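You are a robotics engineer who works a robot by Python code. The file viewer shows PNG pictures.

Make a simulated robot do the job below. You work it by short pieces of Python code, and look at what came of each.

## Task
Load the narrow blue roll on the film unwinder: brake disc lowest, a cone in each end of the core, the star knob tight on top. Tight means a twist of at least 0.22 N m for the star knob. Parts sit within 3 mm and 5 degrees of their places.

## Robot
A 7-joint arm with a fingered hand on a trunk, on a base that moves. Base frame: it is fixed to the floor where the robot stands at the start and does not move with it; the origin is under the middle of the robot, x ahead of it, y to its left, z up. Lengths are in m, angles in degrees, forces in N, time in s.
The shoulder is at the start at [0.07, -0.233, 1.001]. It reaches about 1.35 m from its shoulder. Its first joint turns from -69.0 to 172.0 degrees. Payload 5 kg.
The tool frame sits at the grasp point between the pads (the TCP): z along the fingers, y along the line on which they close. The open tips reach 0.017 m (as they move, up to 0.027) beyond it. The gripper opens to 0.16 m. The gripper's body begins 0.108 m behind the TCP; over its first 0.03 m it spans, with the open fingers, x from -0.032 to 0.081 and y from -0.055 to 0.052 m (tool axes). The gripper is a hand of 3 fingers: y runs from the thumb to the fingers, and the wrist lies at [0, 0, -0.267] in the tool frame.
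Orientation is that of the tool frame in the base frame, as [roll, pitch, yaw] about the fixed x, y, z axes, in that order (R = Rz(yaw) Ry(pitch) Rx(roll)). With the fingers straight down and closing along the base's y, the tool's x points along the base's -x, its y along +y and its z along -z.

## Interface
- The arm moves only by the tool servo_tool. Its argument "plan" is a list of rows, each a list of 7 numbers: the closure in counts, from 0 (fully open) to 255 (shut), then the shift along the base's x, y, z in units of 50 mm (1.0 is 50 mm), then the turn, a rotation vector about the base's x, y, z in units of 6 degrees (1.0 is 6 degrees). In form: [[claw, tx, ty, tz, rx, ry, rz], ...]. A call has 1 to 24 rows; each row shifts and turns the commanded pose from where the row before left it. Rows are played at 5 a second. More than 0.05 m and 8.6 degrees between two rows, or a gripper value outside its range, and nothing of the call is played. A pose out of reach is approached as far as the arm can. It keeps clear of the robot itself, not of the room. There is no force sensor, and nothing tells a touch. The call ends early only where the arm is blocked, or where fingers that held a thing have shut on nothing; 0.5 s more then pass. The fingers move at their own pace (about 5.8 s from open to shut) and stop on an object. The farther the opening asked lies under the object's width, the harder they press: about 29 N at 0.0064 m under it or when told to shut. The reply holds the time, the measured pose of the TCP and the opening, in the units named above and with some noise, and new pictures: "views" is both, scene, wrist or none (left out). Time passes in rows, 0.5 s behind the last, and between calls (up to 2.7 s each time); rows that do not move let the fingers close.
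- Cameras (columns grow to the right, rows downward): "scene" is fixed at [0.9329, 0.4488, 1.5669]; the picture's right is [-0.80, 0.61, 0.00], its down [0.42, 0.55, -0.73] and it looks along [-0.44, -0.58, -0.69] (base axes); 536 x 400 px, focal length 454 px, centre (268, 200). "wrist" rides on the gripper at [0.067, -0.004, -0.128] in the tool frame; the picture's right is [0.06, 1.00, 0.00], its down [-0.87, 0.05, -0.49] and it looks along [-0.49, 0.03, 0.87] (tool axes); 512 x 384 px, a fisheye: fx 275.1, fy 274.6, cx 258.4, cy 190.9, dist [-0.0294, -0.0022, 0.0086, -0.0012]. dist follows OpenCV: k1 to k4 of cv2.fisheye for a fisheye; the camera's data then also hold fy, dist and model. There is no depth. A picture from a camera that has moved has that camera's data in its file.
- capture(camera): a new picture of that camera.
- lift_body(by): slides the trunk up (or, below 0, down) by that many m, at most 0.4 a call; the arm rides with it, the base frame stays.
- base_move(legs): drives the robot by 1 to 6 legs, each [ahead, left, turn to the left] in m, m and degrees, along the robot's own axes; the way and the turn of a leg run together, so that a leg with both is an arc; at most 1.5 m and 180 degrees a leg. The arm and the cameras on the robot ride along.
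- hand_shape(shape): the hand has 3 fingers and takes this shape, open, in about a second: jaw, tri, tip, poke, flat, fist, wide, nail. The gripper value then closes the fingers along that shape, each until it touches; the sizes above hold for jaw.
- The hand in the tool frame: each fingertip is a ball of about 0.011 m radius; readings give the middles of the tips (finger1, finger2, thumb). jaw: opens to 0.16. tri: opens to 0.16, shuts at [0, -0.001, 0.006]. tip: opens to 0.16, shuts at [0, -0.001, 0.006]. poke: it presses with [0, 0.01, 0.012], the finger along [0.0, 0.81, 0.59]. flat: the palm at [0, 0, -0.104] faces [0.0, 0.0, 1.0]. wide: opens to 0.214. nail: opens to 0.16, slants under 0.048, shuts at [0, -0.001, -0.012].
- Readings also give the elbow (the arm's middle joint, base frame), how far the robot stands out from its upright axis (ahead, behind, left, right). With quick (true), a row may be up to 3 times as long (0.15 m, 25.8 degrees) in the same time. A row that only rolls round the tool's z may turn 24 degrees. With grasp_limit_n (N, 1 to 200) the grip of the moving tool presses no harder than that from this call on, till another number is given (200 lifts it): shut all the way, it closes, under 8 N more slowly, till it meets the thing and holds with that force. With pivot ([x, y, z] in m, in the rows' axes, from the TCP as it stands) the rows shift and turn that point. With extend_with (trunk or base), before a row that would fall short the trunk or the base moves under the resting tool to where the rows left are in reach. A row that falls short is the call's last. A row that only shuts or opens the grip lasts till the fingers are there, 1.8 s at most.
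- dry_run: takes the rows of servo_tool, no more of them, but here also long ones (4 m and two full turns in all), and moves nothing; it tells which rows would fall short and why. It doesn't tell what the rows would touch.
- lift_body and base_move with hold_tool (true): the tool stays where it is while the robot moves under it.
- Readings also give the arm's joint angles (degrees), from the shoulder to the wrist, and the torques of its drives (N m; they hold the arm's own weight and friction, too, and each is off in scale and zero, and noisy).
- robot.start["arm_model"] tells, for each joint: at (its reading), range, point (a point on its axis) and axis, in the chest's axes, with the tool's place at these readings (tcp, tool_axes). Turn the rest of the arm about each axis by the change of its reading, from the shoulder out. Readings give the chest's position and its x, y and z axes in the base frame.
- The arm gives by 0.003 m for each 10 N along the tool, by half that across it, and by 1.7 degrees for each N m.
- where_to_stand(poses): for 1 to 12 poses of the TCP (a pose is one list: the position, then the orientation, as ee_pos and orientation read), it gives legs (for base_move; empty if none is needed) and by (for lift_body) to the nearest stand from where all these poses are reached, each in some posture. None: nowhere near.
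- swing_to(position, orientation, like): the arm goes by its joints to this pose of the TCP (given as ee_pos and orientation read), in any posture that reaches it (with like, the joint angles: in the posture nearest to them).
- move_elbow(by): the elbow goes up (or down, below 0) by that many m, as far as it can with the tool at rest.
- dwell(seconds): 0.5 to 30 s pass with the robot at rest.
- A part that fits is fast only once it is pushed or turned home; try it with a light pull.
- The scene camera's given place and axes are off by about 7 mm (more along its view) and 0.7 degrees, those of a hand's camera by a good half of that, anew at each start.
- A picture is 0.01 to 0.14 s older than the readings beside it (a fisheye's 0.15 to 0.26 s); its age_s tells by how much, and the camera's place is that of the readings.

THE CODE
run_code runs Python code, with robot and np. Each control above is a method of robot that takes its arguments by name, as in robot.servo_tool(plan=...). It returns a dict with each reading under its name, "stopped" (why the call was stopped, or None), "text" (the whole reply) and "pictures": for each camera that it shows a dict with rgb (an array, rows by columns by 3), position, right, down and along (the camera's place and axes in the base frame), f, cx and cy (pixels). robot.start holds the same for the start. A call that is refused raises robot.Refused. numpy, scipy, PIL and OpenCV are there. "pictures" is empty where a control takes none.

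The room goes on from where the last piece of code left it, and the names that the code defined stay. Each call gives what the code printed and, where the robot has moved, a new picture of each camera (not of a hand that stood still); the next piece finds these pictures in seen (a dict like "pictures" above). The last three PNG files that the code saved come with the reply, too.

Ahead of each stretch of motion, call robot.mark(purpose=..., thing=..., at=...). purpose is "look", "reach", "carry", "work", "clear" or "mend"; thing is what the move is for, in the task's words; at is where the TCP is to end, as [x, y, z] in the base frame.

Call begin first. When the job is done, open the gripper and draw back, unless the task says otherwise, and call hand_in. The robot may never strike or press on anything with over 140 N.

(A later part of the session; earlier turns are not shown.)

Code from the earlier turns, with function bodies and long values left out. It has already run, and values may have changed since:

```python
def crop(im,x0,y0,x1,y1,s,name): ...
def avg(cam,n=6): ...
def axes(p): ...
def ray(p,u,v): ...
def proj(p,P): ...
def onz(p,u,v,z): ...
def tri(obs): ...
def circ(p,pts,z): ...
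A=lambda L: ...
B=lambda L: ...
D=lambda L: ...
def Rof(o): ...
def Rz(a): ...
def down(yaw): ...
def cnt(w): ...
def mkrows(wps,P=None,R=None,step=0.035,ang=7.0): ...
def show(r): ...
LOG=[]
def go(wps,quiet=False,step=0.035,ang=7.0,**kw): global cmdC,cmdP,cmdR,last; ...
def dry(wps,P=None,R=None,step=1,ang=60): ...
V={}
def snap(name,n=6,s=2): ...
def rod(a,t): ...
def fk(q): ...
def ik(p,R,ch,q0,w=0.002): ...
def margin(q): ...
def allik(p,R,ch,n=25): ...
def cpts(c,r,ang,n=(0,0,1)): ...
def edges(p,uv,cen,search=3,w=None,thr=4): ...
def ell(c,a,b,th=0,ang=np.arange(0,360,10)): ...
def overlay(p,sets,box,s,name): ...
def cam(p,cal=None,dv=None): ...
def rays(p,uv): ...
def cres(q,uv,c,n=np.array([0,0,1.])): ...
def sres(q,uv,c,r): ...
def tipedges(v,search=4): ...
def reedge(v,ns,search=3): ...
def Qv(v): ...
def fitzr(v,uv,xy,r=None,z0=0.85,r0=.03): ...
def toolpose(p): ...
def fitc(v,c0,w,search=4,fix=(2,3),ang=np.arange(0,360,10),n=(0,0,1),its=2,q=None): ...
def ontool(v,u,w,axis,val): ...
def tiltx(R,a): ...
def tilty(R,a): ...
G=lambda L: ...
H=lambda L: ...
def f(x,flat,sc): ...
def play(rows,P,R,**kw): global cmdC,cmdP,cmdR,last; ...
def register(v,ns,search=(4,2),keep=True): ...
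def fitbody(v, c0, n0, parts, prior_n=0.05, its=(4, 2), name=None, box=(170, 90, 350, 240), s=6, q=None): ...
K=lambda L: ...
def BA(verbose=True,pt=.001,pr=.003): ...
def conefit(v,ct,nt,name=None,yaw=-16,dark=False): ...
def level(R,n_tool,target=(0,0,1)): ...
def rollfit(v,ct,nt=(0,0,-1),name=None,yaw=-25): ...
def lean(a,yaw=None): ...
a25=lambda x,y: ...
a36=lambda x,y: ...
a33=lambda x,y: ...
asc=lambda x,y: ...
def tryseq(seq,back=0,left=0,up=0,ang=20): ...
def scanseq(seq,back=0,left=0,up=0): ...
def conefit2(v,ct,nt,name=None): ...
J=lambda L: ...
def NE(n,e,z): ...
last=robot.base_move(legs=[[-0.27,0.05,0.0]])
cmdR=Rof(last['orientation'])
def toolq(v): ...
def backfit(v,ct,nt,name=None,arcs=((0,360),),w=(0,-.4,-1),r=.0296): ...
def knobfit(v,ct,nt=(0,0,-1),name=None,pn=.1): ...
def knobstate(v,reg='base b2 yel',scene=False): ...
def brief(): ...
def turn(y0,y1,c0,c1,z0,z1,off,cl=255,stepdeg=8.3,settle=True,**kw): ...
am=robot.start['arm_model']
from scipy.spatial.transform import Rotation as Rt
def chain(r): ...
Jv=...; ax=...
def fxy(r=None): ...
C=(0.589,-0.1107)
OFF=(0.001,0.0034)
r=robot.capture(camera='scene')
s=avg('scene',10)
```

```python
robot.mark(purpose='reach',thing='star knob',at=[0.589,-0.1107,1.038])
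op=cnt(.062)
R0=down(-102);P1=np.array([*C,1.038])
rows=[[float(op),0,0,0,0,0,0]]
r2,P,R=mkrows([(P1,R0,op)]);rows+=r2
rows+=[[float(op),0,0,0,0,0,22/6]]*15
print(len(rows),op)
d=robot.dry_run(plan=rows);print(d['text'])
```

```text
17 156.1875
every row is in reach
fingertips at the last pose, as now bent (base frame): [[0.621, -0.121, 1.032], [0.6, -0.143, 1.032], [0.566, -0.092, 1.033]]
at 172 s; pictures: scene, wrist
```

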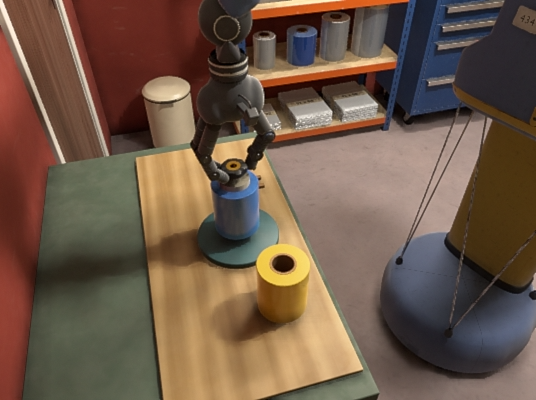

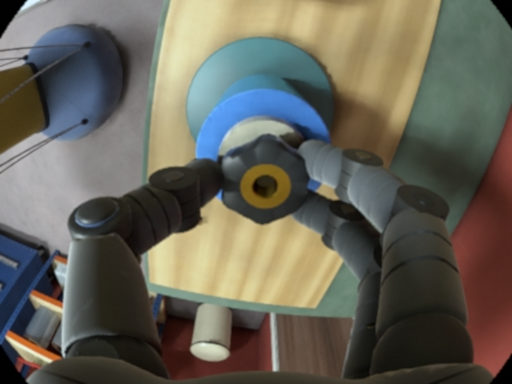

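```python
play(rows[:2],P1,R0);print(last['fingertips'],last['joint torques'])
if last['grip_width']>0.057:
    play(rows[2:]+[[float(op),0,0,0,0,0,0]],P1,down(228));brief();fxy();print(last["joints allow a turn about the tool's z of"],last['joint angles'])
    knobstate('k_o228');crop(V['k_o228']['rgb'],205,120,325,240,8,'w1.png')
    s=avg('scene',10);crop(s['rgb'],200,140,270,210,12,'s1.png')
```

```text
stopped None
clock 173.6
ee_pos [0.5886, -0.1126, 1.038]
orientation [-179.9, 0.0, 78.2]
grip_width 0.0617
fingertips [[0.0154, 0.0409, 0.0059], [-0.0146, 0.0414, 0.0057], [0.0002, -0.0419, 0.0053]]
joint angles [118.8, 25.8, -120.3, 89.0, -73.7, 25.8, 161.9]
joint torques [51.71, -0.32, 19.37, -9.24, 0.14, 0.29, 0.45]
elbow [0.2679, -0.3978, 1.485]
chest position [-0.2592, 0.0463, 1.2521]
err mm [-0.4 -1.9  0. ] deg [0.0206 0.0979 0.2   ]
[[0.0154, 0.0409, 0.0059], [-0.0146, 0.0414, 0.0057], [0.0002, -0.0419, 0.0053]] [51.71, -0.32, 19.37, -9.24, 0.14, 0.29, 0.45]
stopped None
clock 177.1
ee_pos [0.5879, -0.1131, 1.0374]
orientation [-179.7, 0.0, 48.4]
grip_width 0.062
fingertips [[0.0154, 0.0409, 0.0059], [-0.0146, 0.0414, 0.0057], [0.0001, -0.0424, 0.0038]]
joint angles [132.2, 15.5, -146.8, 93.1, -45.0, 38.1, -156.0]
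joint torques [51.03, -0.1, 13.25, -14.73, 0.33, 0.23, 0.39]
elbow [0.2299, -0.3104, 1.5941]
chest position [-0.2595, 0.046, 1.2513]
err mm [-1.1 -2.4 -0.6] deg [0.2    0.2236 0.4   ]
z err -0.6 tq [51.03, -0.1, 13.25, -14.73, 0.33, 0.23, 0.39] q7 -156.0 w 0.062
F by hand [-0.1  0.6] tool [ 0.4 -0.5] tips [[0.0154, 0.0409, 0.0059], [-0.0146, 0.0414, 0.0057], [0.0001, -0.0424, 0.0038]]
[340.0, -10.0] [132.2, 15.5, -146.8, 93.1, -45.0, 38.1, -156.0]
k_o228 dv [-0.0001 -0.001   0.0002 -0.0049  0.0005 -0.    ] {'base': (24, 0.23), 'b2': (22, 0.39)}
c [-0.0006 -0.0001  0.    ] n [-0.003   0.0033  1.    ] res [(45, 0.01, 0.08)]
 in tool [ 0.0006 -0.0001 -0.    ] [ 0.003   0.0033 -1.    ]
k_o228 knob top [ 0.5879 -0.113   1.0376] off [-0.0012 -0.0009] true-read [-0.0004 -0.0004  0.0002]
at 177 s; pictures: scene, wrist, w.png, w1.png, s1.png
```

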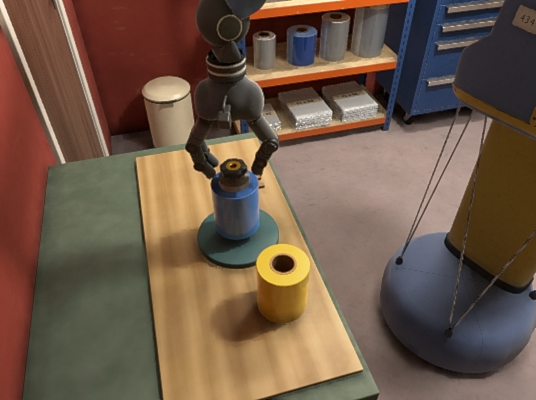

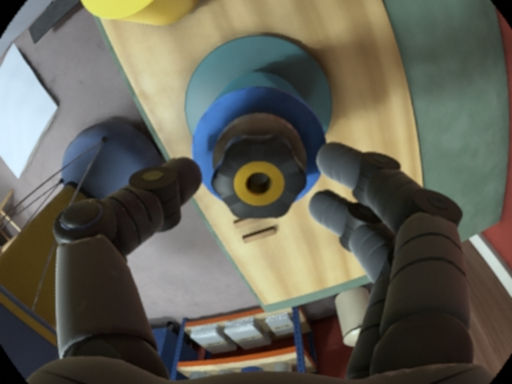

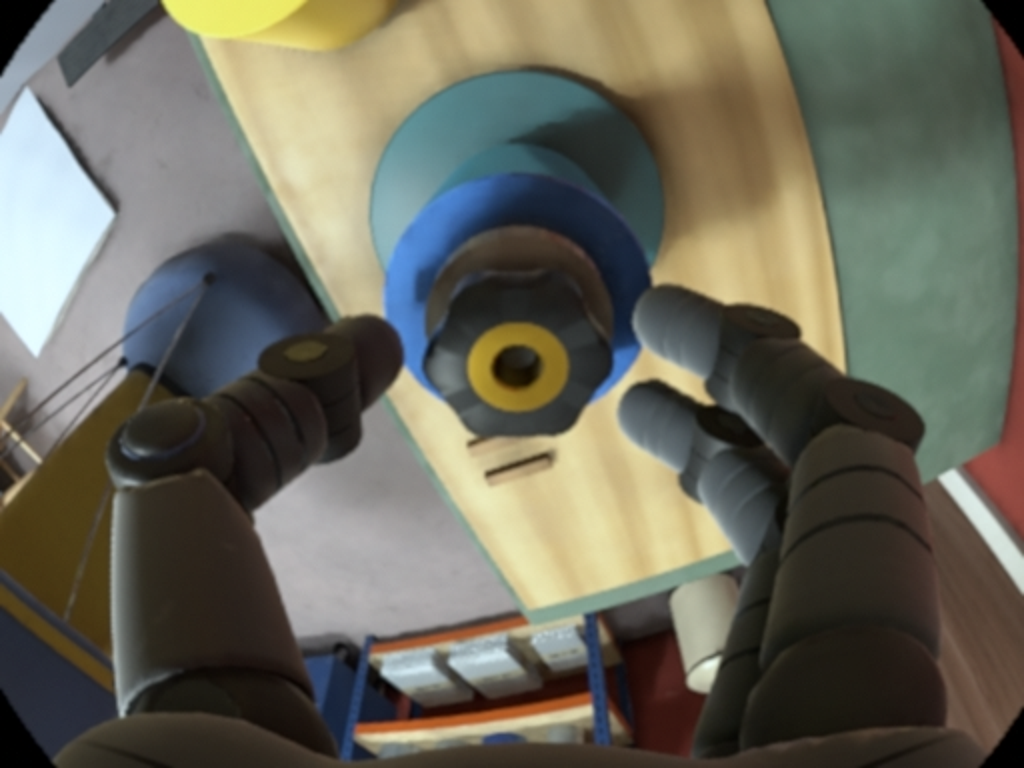

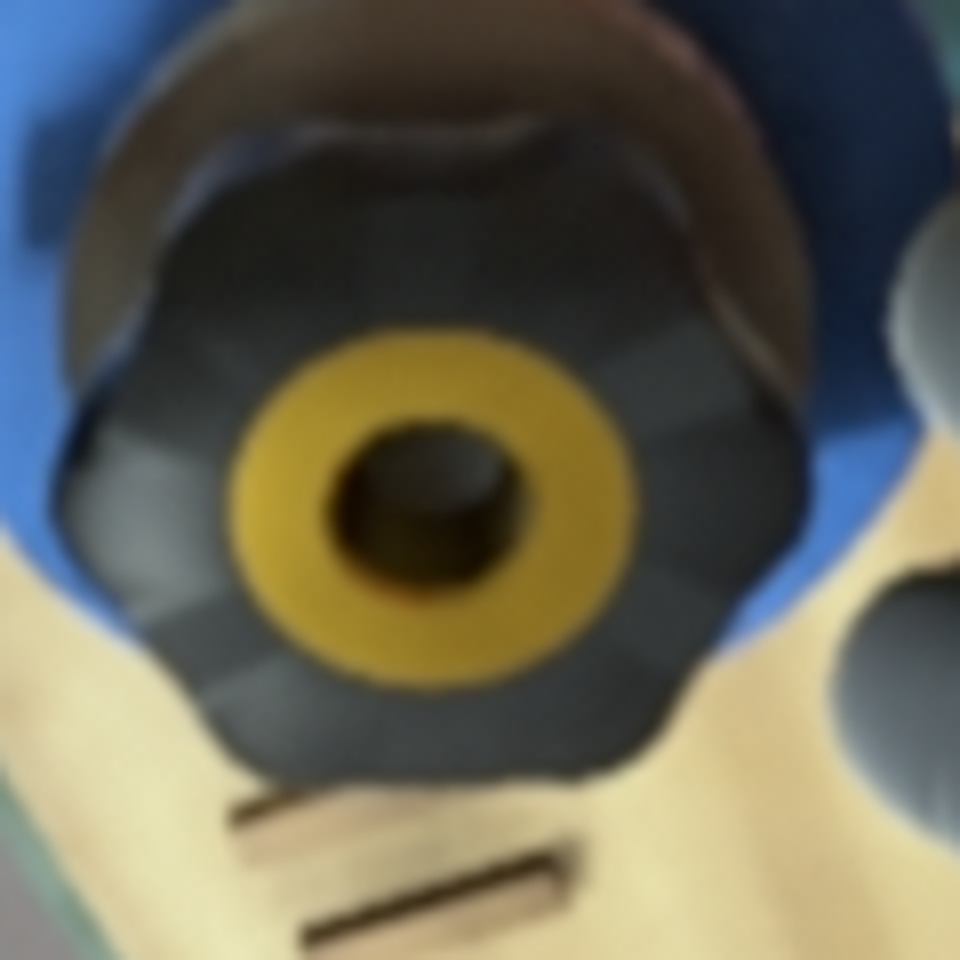

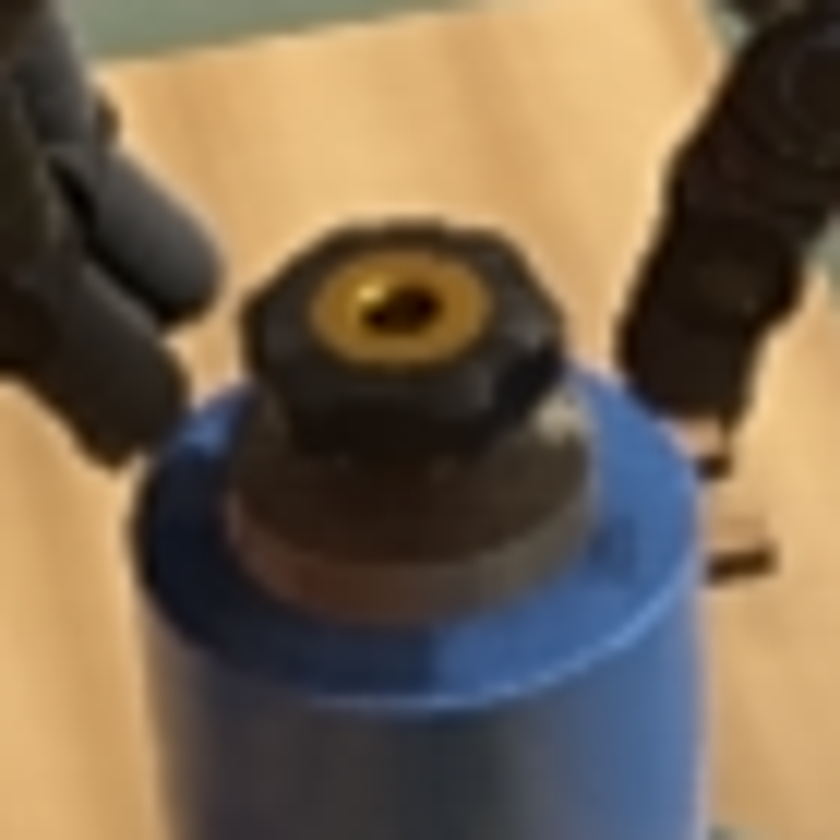

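```python
def ringscene(n=12):
    s=avg('scene',n);im=s['rgb'][155:178,220:247].astype(float)
    w=np.clip((im[...,0]-im[...,2]-45)/35,0,1)
    yy,xx=np.mgrid[155:178,220:247]
    m=((xx-233)/9.5)**2+((yy-166)/7.3)**2<1
    import cv2
    big=cv2.resize((im[...,0]-im[...,2])*m,None,fx=10,fy=10,interpolation=cv2.INTER_CUBIC)
    thr=(np.percentile(big[big>0],95)+10)/2
    cs,_=cv2.findContours((big>thr).astype(np.uint8),cv2.RETR_EXTERNAL,cv2.CHAIN_APPROX_NONE);c=max(cs,key=len)
    e=cv2.fitEllipse(c);print('ring in scene',np.round([220+e[0][0]/10,155+e[0][1]/10,e[1][0]/10,e[1][1]/10],2));return s
S_a=ringscene()
cmdP=np.array([0.5882,-0.1129,1.0376]);C=(0.5886,-0.1124);OFF=(0.0006,0.0018)
robot.mark(purpose='work',thing='star knob',at=[*C,1.036])
R_=down(228);p=np.array([*C,1.0385])-R_.apply([*OFF,0])
go([(p,R_,cnt(.052)),(p,R_,255),(p,R_,255)],quiet=True,grasp_limit_n=12);brief();fxy()
knobstate('k_g228');ringscene();
```

```text
ring in scene [233.36 165.58   9.59  14.5 ]
rows 3 err mm [ 0.4391  0.6415 -0.3   ] deg [ 0.0595  0.2155 -0.0002]
z err -0.3 tq [51.73, 0.06, 15.91, -13.52, 0.31, 0.35, 0.34] q7 -156.6 w 0.0392
F by hand [-0.5  0.7] tool [ 0.2 -0.8] tips [[0.0145, 0.0317, 0.0055], [-0.015, 0.0313, 0.0059], [0.0003, -0.029, 0.0051]]
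k_g228 dv [-0.0005 -0.0013 -0.0004 -0.0038 -0.0006 -0.0024] {'base': (24, 0.09), 'b2': (16, 0.17), 'yel': (2, 0.45)}
c [-0.0005  0.0014 -0.0004] n [ 0.0024 -0.      1.    ] res [(45, -0.01, 0.09)]
 in tool [0.0005 0.0014 0.0004] [-0.0024 -0.     -1.    ]
k_g228 knob top [ 0.5878 -0.1128  1.0369] off [-0.0013 -0.0007] true-read [-0.0008 -0.0012 -0.0009]
ring in scene [233.34 165.57   9.65  14.47]
at 179 s; pictures: scene, wrist, w.png
```

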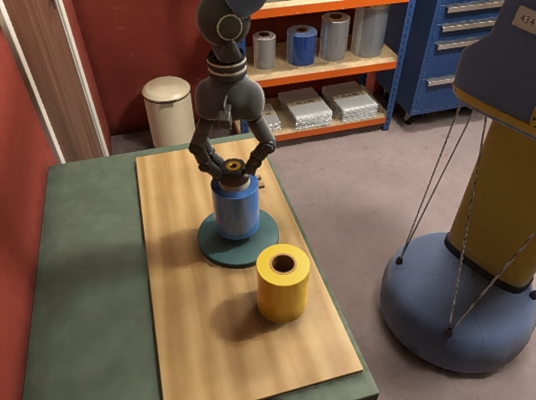

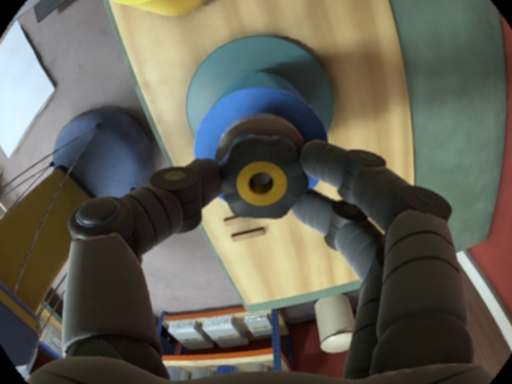

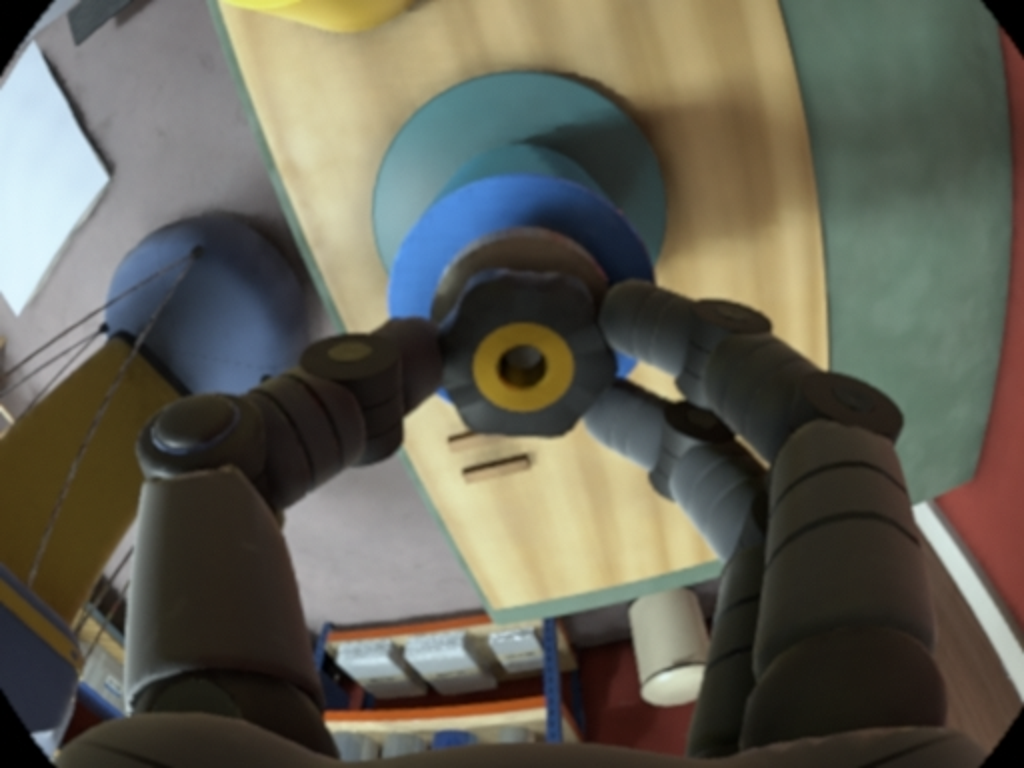

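```python
OFF=(0.0012,0.0018);C=tuple((cmdP+cmdR.apply([*OFF,0]))[:2]);print(C)
C2=(C[0]+.0002,C[1]+.0002)
turn(228,108,C,C2,1.0385,1.0374,OFF);fxy();knobstate('k_108');S_b=ringscene();crop(S_b['rgb'],200,140,270,210,12,'s1.png')
```

```text
(np.float64(0.5890014783638153), np.float64(-0.11195411310471357))
rows 16 err mm [0.0574 0.8566 1.4   ] deg [ 0.1569 -0.1593 -0.0002]
z err 1.4 tq [52.78, 0.73, 16.8, -9.29, -0.31, -0.34, 0.28] q7 -47.8 w 0.038
F by hand [ 1.  -2.1] tool [ 2.4 -0.3] tips [[0.0145, 0.0317, 0.0055], [-0.015, 0.0313, 0.0059], [0.0003, -0.029, 0.0051]]
k_108 dv [-0.0012 -0.0007  0.     -0.0014  0.0062 -0.0023] {'base': (23, 0.19), 'b2': (19, 0.35), 'yel': (35, 0.11)}
c [-0.0003  0.0013 -0.0008] n [-0.0026  0.0029  1.    ] res [(45, -0.0, 0.01)]
 in tool [0.0003 0.0013 0.0008] [ 0.0026  0.0029 -1.    ]
k_108 knob top [ 0.5885 -0.1105  1.0369] off [-0.0006  0.0016] true-read [-0.001  -0.0007 -0.0011]
ring in scene [233.37 165.85   9.37  13.97]
at 183 s; pictures: scene, wrist, w.png, s1.png
```

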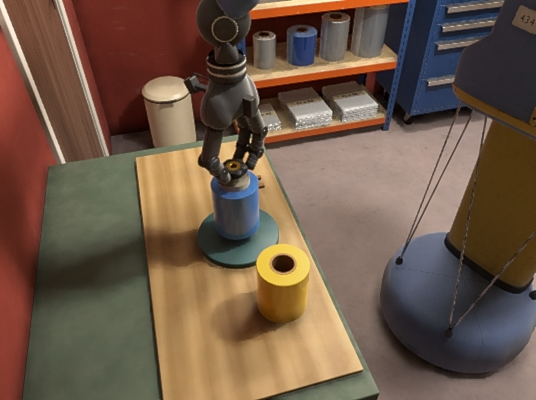

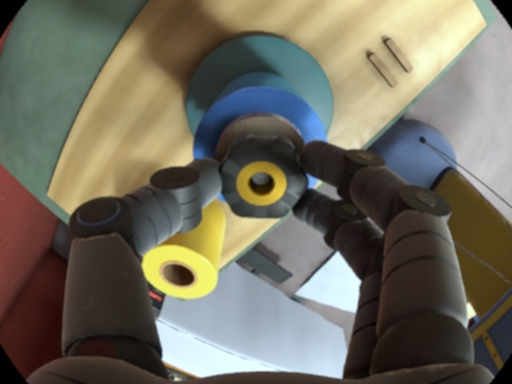

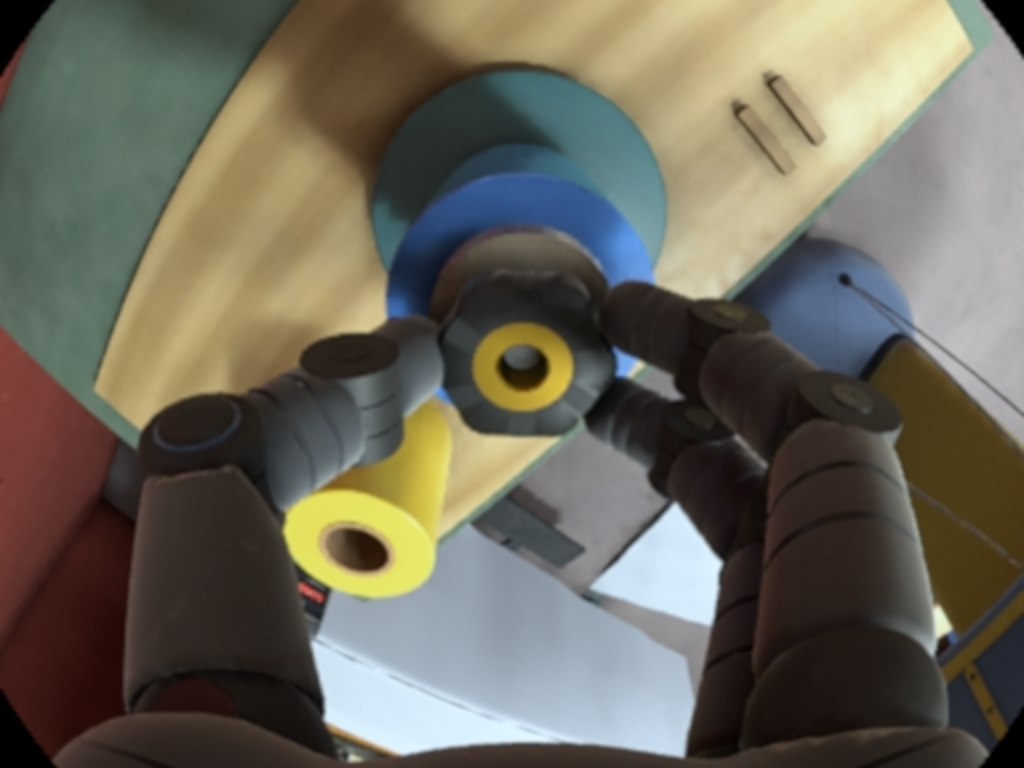

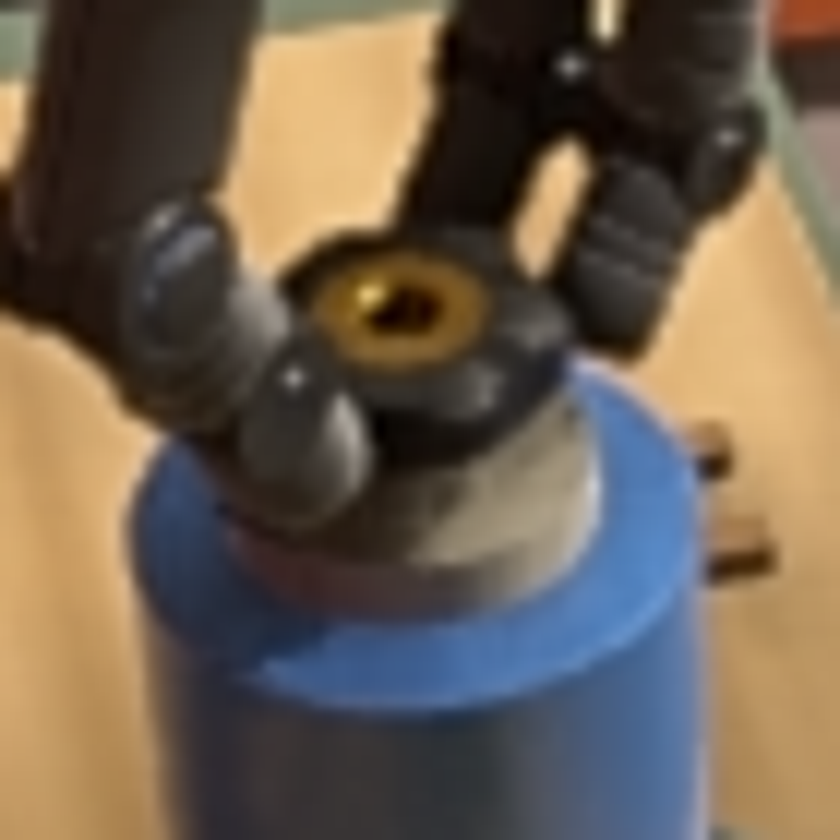

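```python
def lobes(v):
    # phase of the six lobes from the knob's outline on the side that faces away from the camera
    from scipy.ndimage import map_coordinates
    im=V[v]['rgb'].astype(float);g=im.mean(2);y=(im[...,0]-im[...,2])[150:215,225:300]
    import cv2
    cs,_=cv2.findContours((y>50).astype(np.uint8),cv2.RETR_EXTERNAL,cv2.CHAIN_APPROX_NONE)
    c=min([c for c in cs if len(c)>80],key=lambda c:np.linalg.norm(c[:,0].mean(0)-[37,33]));e=cv2.fitEllipse(c);cx,cy=e[0][0]+225,e[0][1]+150
    A=np.radians(np.arange(35,146,2.));rr=np.arange(34,56,.1);out=[]
    for a in A:
        pr=map_coordinates(g,[cy+.86*rr*np.sin(a),cx+rr*np.cos(a)],order=1);d=np.convolve(np.gradient(pr),np.ones(12),'same');out.append(rr[np.argmax(d)])
    M=np.c_[np.ones_like(A),np.cos(A),np.sin(A),np.cos(6*A),np.sin(6*A)];k=np.linalg.lstsq(M,out,rcond=None)[0]
    ph=np.degrees(np.arctan2(k[4],k[3]))/6;print(v,'lobe phase',round(ph,1),'amp',round(np.hypot(k[3],k[4]),2),'rms',round(np.std(M@k-out),2));return ph
for v in ('k_o228','k_g228','k_108'): lobes(v)
turn(108,3,C2,C2,1.0374,1.037,OFF);fxy();knobstate('k_3');ph=lobes('k_3');ringscene()
if last['joint torques'][6]<0.56 and abs(ph-lobes('k_108'))<3:
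    turn(3,-102,C2,C2,1.037,1.0365,OFF);fxy();knobstate('k_m102b');lobes('k_m102b');S_c=ringscene();crop(S_c['rgb'],200,140,270,210,12,'s1.png')
```

```text
k_o228 lobe phase -2.0 amp 2.28 rms 2.34
k_g228 lobe phase 3.7 amp 2.71 rms 1.36
k_108 lobe phase -7.0 amp 0.73 rms 2.07
rows 14 err mm [0.206  0.7888 0.7   ] deg [-0.0051  0.0999 -0.1   ]
z err 0.7 tq [51.23, -1.16, 19.81, -9.01, 0.18, 1.19, 0.35] q7 57.4 w 0.0385
F by hand [-3.2  2. ] tool [3.1 2.1] tips [[0.0154, 0.0312, 0.0068], [-0.0152, 0.0298, 0.0064], [0.0003, -0.029, 0.0051]]
k_3 dv [-0.0004  0.0004 -0.0007  0.0028 -0.0011 -0.0032] {'base': (25, 0.2), 'b2': (22, 0.19), 'yel': (22, 0.18)}
c [-0.0004  0.0009 -0.0008] n [-0.0014  0.0059  1.    ] res [(45, -0.0, 0.09)]
 in tool [0.0004 0.0009 0.0008] [ 0.0014  0.0059 -1.    ]
k_3 knob top [ 0.5902 -0.1116  1.0357] off [0.0011 0.0005] true-read [-0.      0.0002 -0.0013]
k_3 lobe phase 1.2 amp 1.99 rms 0.48
ring in scene [231.5  166.2    9.66  10.3 ]
k_108 lobe phase -7.0 amp 0.73 rms 2.07
at 186 s; pictures: scene, wrist, w.png
```

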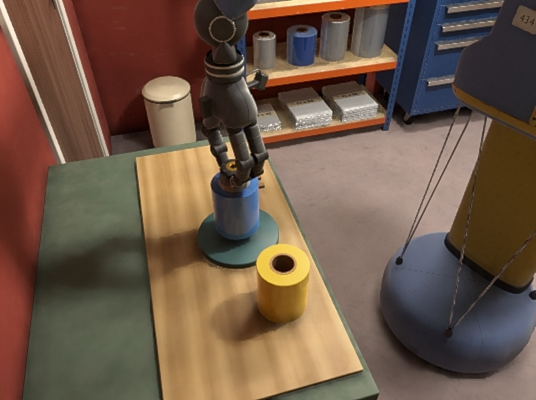

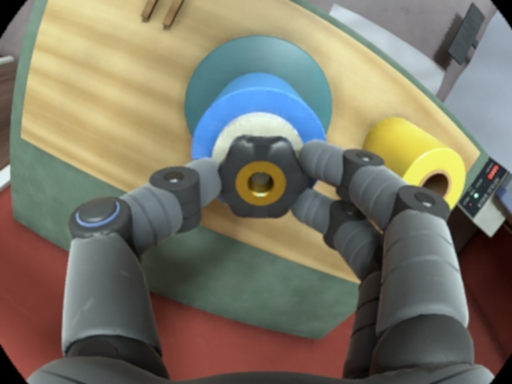

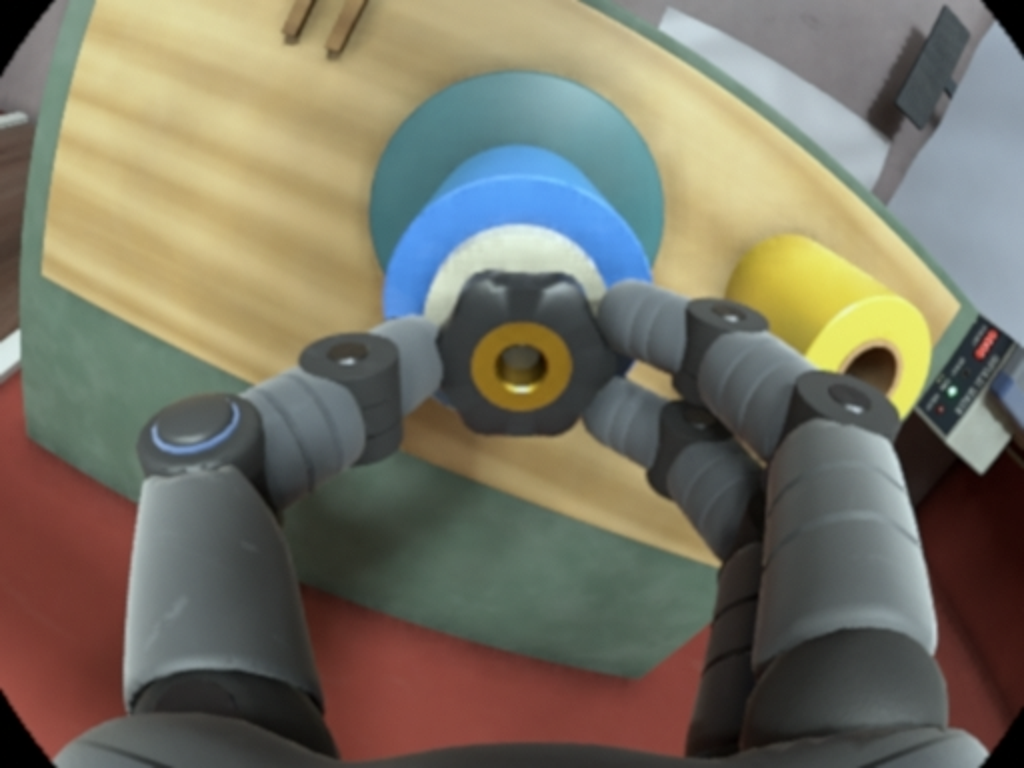

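```python
OFF=(0.0016,0.002)
turn(3,-102,C2,C2,1.037,1.0365,OFF);fxy();knobstate('k_m102b');lobes('k_m102b');S_c=ringscene();crop(S_c['rgb'],200,140,270,210,12,'s1.png');crop(V['k_m102b']['rgb'],205,120,325,240,8,'w1.png')
```

```text
rows 14 err mm [0.0875 0.2033 0.6   ] deg [ 0.1397  0.1746 -0.1998]
z err 0.6 tq [54.83, -3.12, 22.13, -10.4, 1.26, 0.3, 0.21] q7 161.7 w 0.038
F by hand [1.3 3.1] tool [3.3 0.6] tips [[0.0154, 0.0312, 0.0068], [-0.0144, 0.0302, 0.007], [0.0003, -0.029, 0.0051]]
k_m102b dv [ 0.0004 -0.0008 -0.0004 -0.0034 -0.0014  0.    ] {'base': (24, 0.19), 'b2': (21, 0.18)}
c [-0.0004  0.0011 -0.001 ] n [0.0013 0.0058 1.    ] res [(45, 0.0, 0.09)]
 in tool [0.0004 0.0011 0.001 ] [-0.0013  0.0058 -1.    ]
k_m102b knob top [ 0.5887 -0.1131  1.0356] off [-0.0004 -0.001 ] true-read [ 0.0005 -0.0005 -0.0006]
k_m102b lobe phase 1.7 amp 2.08 rms 0.44
ring in scene [233.35 166.29   9.67  14.67]
at 189 s; pictures: scene, wrist, w.png, s1.png, w1.png
```

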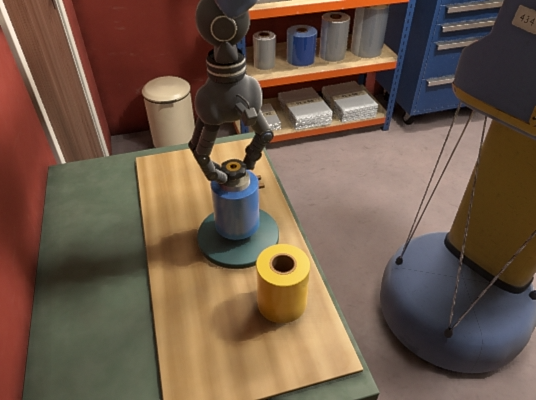

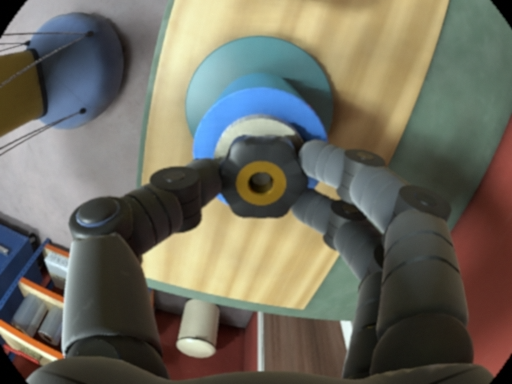

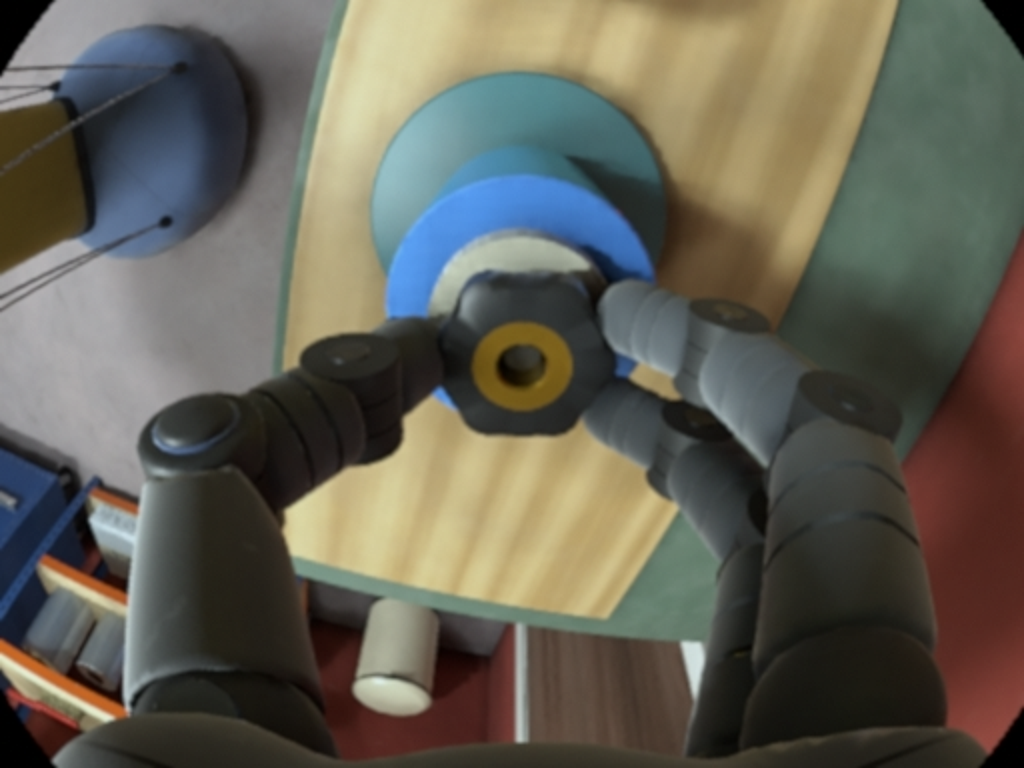

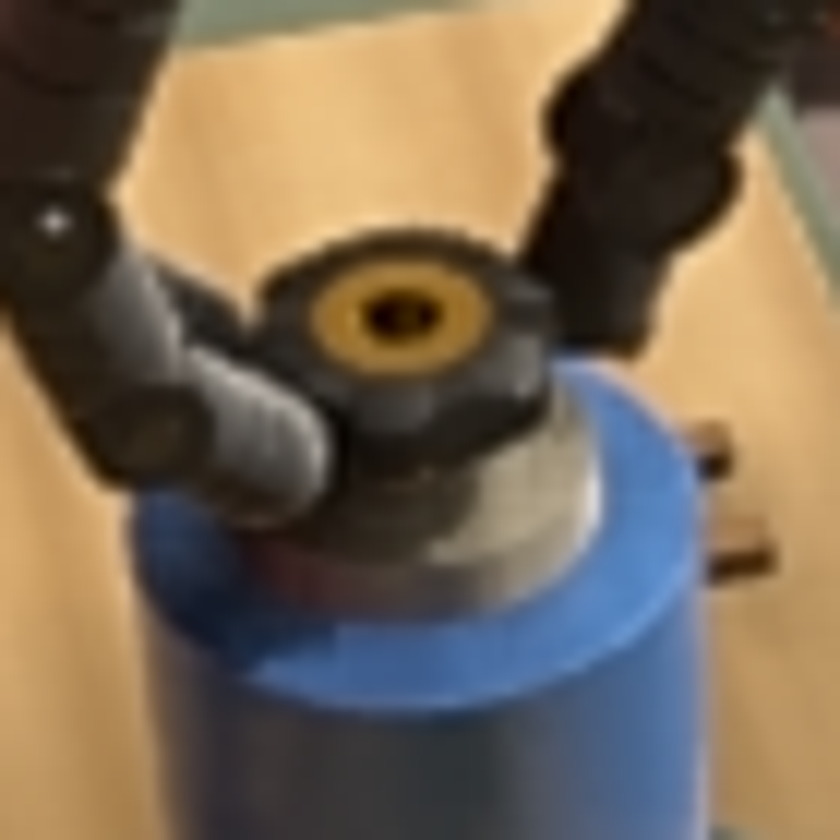

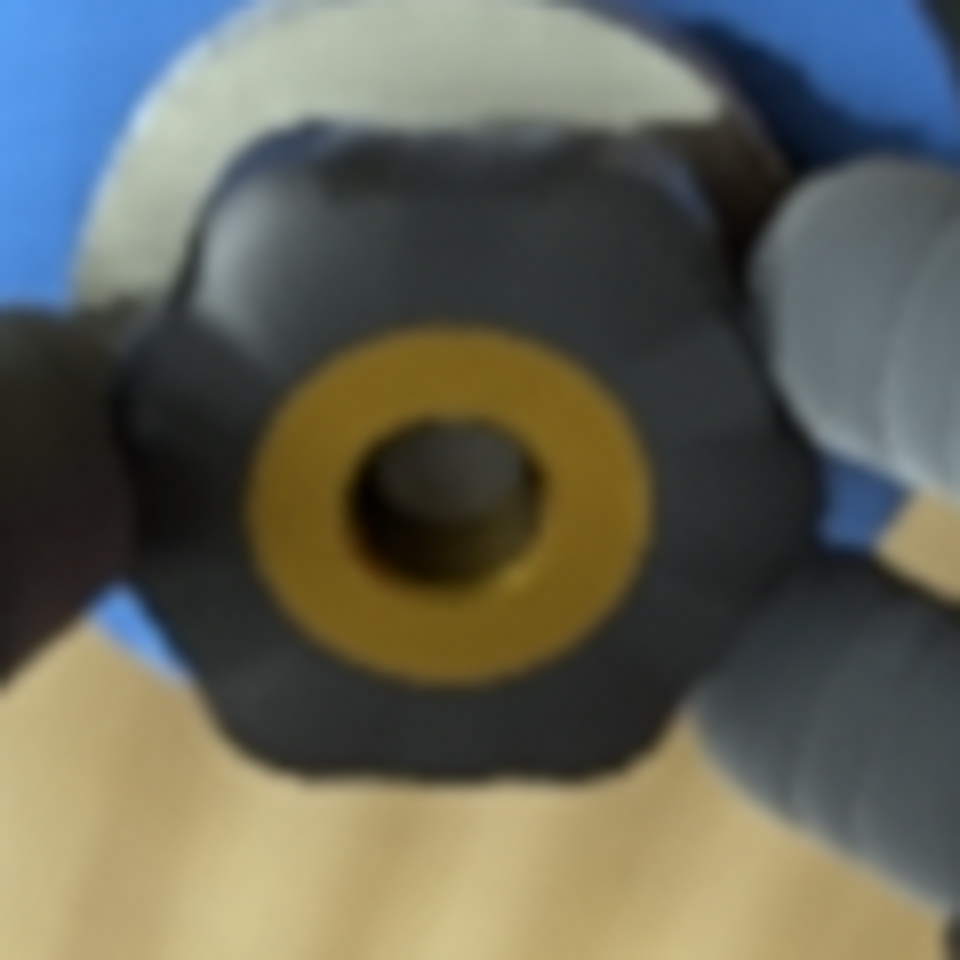

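```python
def windback(y0,y1,c,z,off,w=.064,lim=12):
    global cmdP
    op=float(cnt(w));R1=down(y1);p=np.array([*c,z])-R1.apply([*off,0]);pm=np.array([*c,z])-.5*R1.apply([*off,0])
    robot.mark(purpose='reach',thing='star knob',at=[float(x) for x in p])
    rows=[[op,0,0,0,0,0,0]]+mkrows([(pm,down(y0),op)])[0]
    n=int(np.ceil((y1-y0)/22.5));rows+=[[op,0,0,0,0,0,(y1-y0)/n/6]]*n
    play(rows,pm,R1);return p,R1
C3=(0.5891,-0.1116);OFF=(0.0012,0.003)
p,R1=windback(-102,228,C3,1.0368,OFF);brief();fxy();knobstate('k_o228b');ringscene();
```

```text
stopped None
clock 193.6
ee_pos [0.5879, -0.1101, 1.0379]
orientation [-179.8, 0.0, 48.2]
grip_width 0.0636
fingertips [[0.0155, 0.0416, 0.0059], [-0.0146, 0.042, 0.0063], [-0.0003, -0.0431, 0.0053]]
joint angles [132.2, 15.3, -146.7, 92.9, -45.1, 38.2, -155.7]
joint torques [49.74, 1.8, 14.06, -14.27, 0.05, 0.28, 0.37]
elbow [0.2321, -0.3072, 1.5962]
chest position [-0.2602, 0.0465, 1.25]
err mm [0.3162 0.9422 1.1   ] deg [0.1336 0.1489 0.2   ]
z err 1.1 tq [49.74, 1.8, 14.06, -14.27, 0.05, 0.28, 0.37] q7 -155.7 w 0.0636
F by hand [-0.6 -0.2] tool [-0.5 -0.3] tips [[0.0155, 0.0416, 0.0059], [-0.0146, 0.042, 0.0063], [-0.0003, -0.0431, 0.0053]]
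k_o228b dv [ 0.0006 -0.0025 -0.0006 -0.0049 -0.0002 -0.    ] {'base': (24, 0.21), 'b2': (25, 0.76)}
c [ 0.0005  0.0006 -0.0014] n [0.0026 0.0006 1.    ] res [(45, 0.01, 0.09)]
 in tool [-0.0005  0.0006  0.0014] [-0.0026  0.0006 -1.    ]
k_o228b knob top [ 0.5878 -0.113   1.0355] off [-0.0013 -0.0009] true-read [-0.0002 -0.0022 -0.001 ]
ring in scene [233.47 166.24   9.3   14.69]
at 194 s; pictures: scene, wrist, w.png
```

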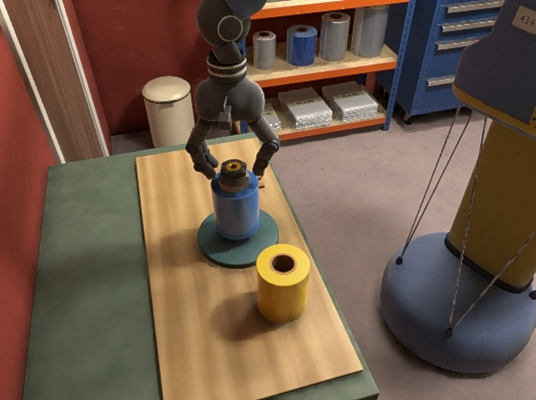

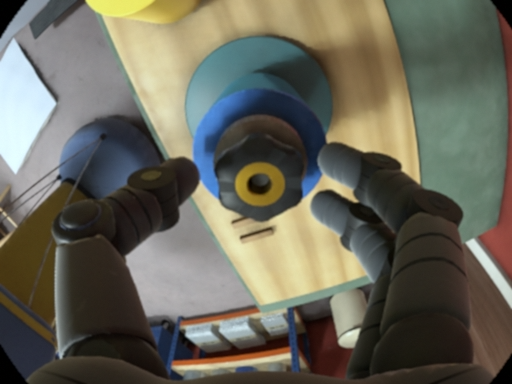

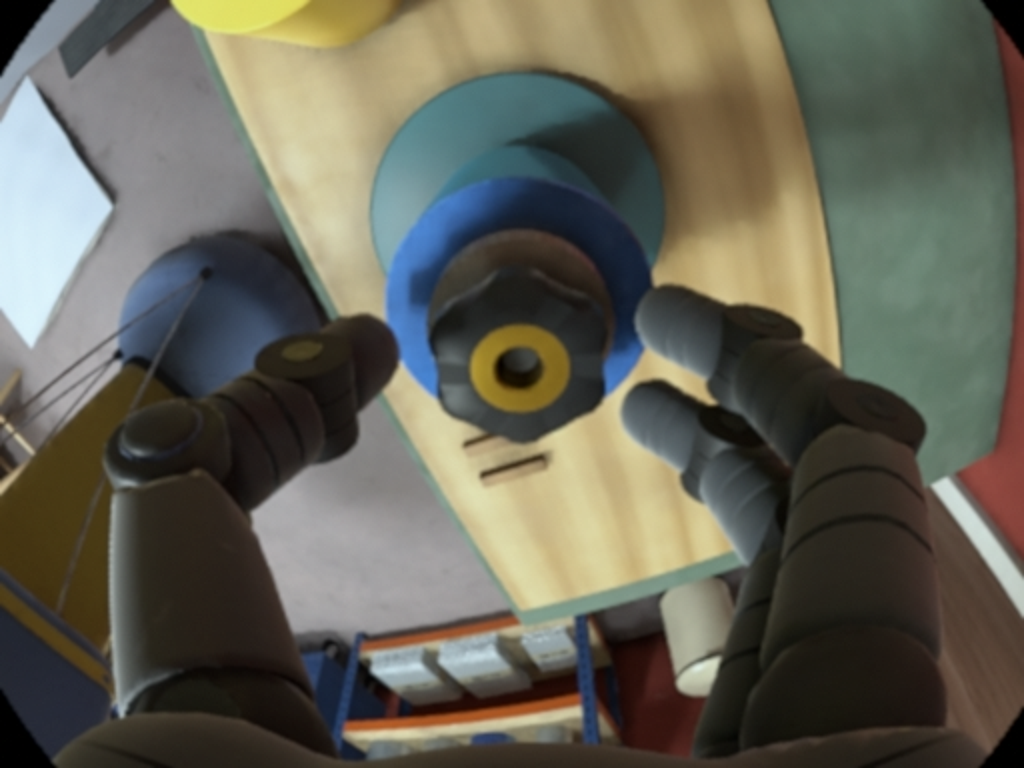

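```python
robot.mark(purpose='work',thing='star knob',at=[*C3,1.035])
p=cmdP+R1.apply([-.0008,-.002,.001])
go([(p,R1,cnt(.052)),(p,R1,255)],quiet=True,grasp_limit_n=12);brief();fxy()
if 0.035<last['grip_width']<0.043:
    C3=tuple((cmdP+cmdR.apply([*OFF,0]))[:2]);print(C3);z0=cmdP[2]
    turn(228,118,C3,C3,z0,z0-.0006,OFF);fxy();knobstate('k_118');lobes('k_118');S_d=ringscene()
```

```text
rows 2 err mm [-0.6622 -0.1016  1.    ] deg [ 0.1412  0.0072 -0.1999]
z err 1.0 tq [52.48, 0.4, 13.74, -14.87, -0.11, -0.18, 0.47] q7 -156.3 w 0.0382
F by hand [ 0.9 -1.3] tool [-0.3  1.5] tips [[0.0144, 0.0314, 0.0062], [-0.0145, 0.0291, 0.0054], [0.0001, -0.0301, 0.005]]
(np.float64(0.5885946014659895), np.float64(-0.11141406366191604))
rows 15 err mm [0.6199 0.0461 1.9   ] deg [ 0.  -0.  -0.1]
z err 1.9 tq [53.39, -0.33, 19.53, -10.58, -0.69, 0.39, 0.28] q7 -57.4 w 0.0376
F by hand [-1.9 -1.8] tool [0.7 2.5] tips [[0.0155, 0.0301, 0.0061], [-0.015, 0.0278, 0.0067], [0.0002, -0.0312, 0.0043]]
k_118 dv [-0.0015 -0.0008 -0.0013 -0.0043  0.0016  0.0002] {'base': (24, 0.25), 'b2': (19, 0.56), 'yel': (6, 1.36)}
c [-0.0002  0.0026 -0.0006] n [-0.0119  0.0033  0.9999] res [(45, 0.0, 0.1)]
 in tool [0.0002 0.0026 0.0006] [ 0.0119  0.0033 -0.9999]
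k_118 knob top [ 0.5877 -0.1106  1.0346] off [-0.0014  0.0015] true-read [-0.0014 -0.0004 -0.002 ]
k_118 lobe phase -23.9 amp 1.81 rms 2.27
ring in scene [233.52 166.37   9.15  13.71]
at 199 s; pictures: scene, wrist, w.png
```

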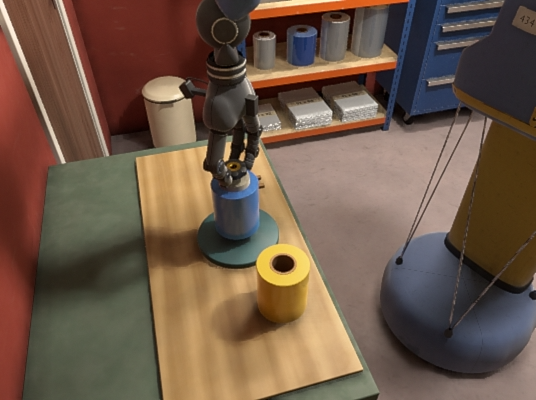

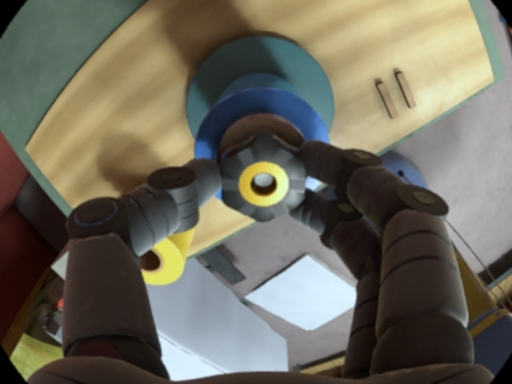

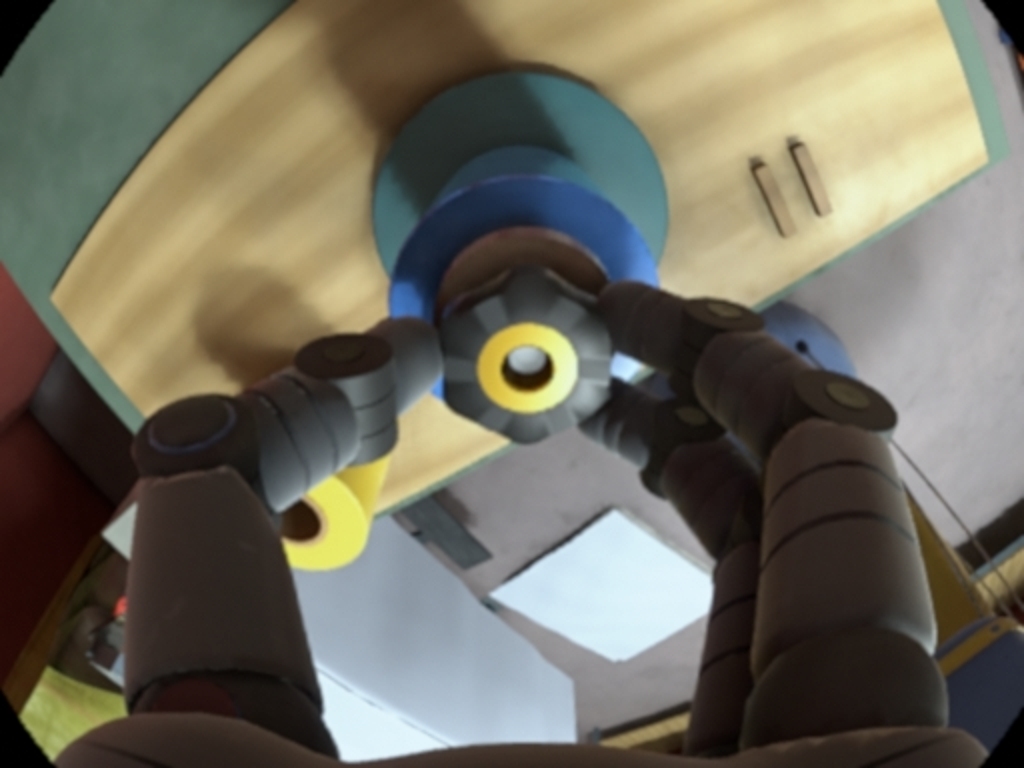

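```python
OFF=(0.0014,0.0034);C4=(C3[0]+.0003,C3[1]);z0=cmdP[2]
turn(118,8,C3,C4,z0,z0-.0004,OFF);fxy();knobstate('k_8');lobes('k_8');S_e=ringscene()
```

```text
rows 15 err mm [-0.1542  0.1861  2.1   ] deg [ 0.1845  0.1264 -0.3002]
z err 2.1 tq [52.69, -3.24, 19.12, -9.87, -0.22, 0.67, 0.36] q7 52.5 w 0.0375
F by hand [-2.1 -0. ] tool [2.1 0.3] tips [[0.0155, 0.0301, 0.0061], [-0.015, 0.0278, 0.0067], [0.0002, -0.0312, 0.0043]]
k_8 dv [-0.0003  0.0003 -0.0001 -0.0026  0.0003 -0.0014] {'base': (23, 0.1), 'b2': (22, 0.14), 'yel': (5, 1.62)}
c [ 0.0003  0.0028 -0.0011] n [-0.0011  0.0039  1.    ] res [(45, 0.0, 0.09)]
 in tool [-0.0003  0.0028  0.0011] [ 0.0011  0.0039 -1.    ]
k_8 knob top [ 0.5902 -0.1114  1.0344] off [0.0011 0.0007] true-read [-0.0003  0.0002 -0.0014]
k_8 lobe phase -27.1 amp 1.34 rms 2.02
ring in scene [232.71 166.83   9.83  12.62]
at 202 s; pictures: scene, wrist, w.png
```

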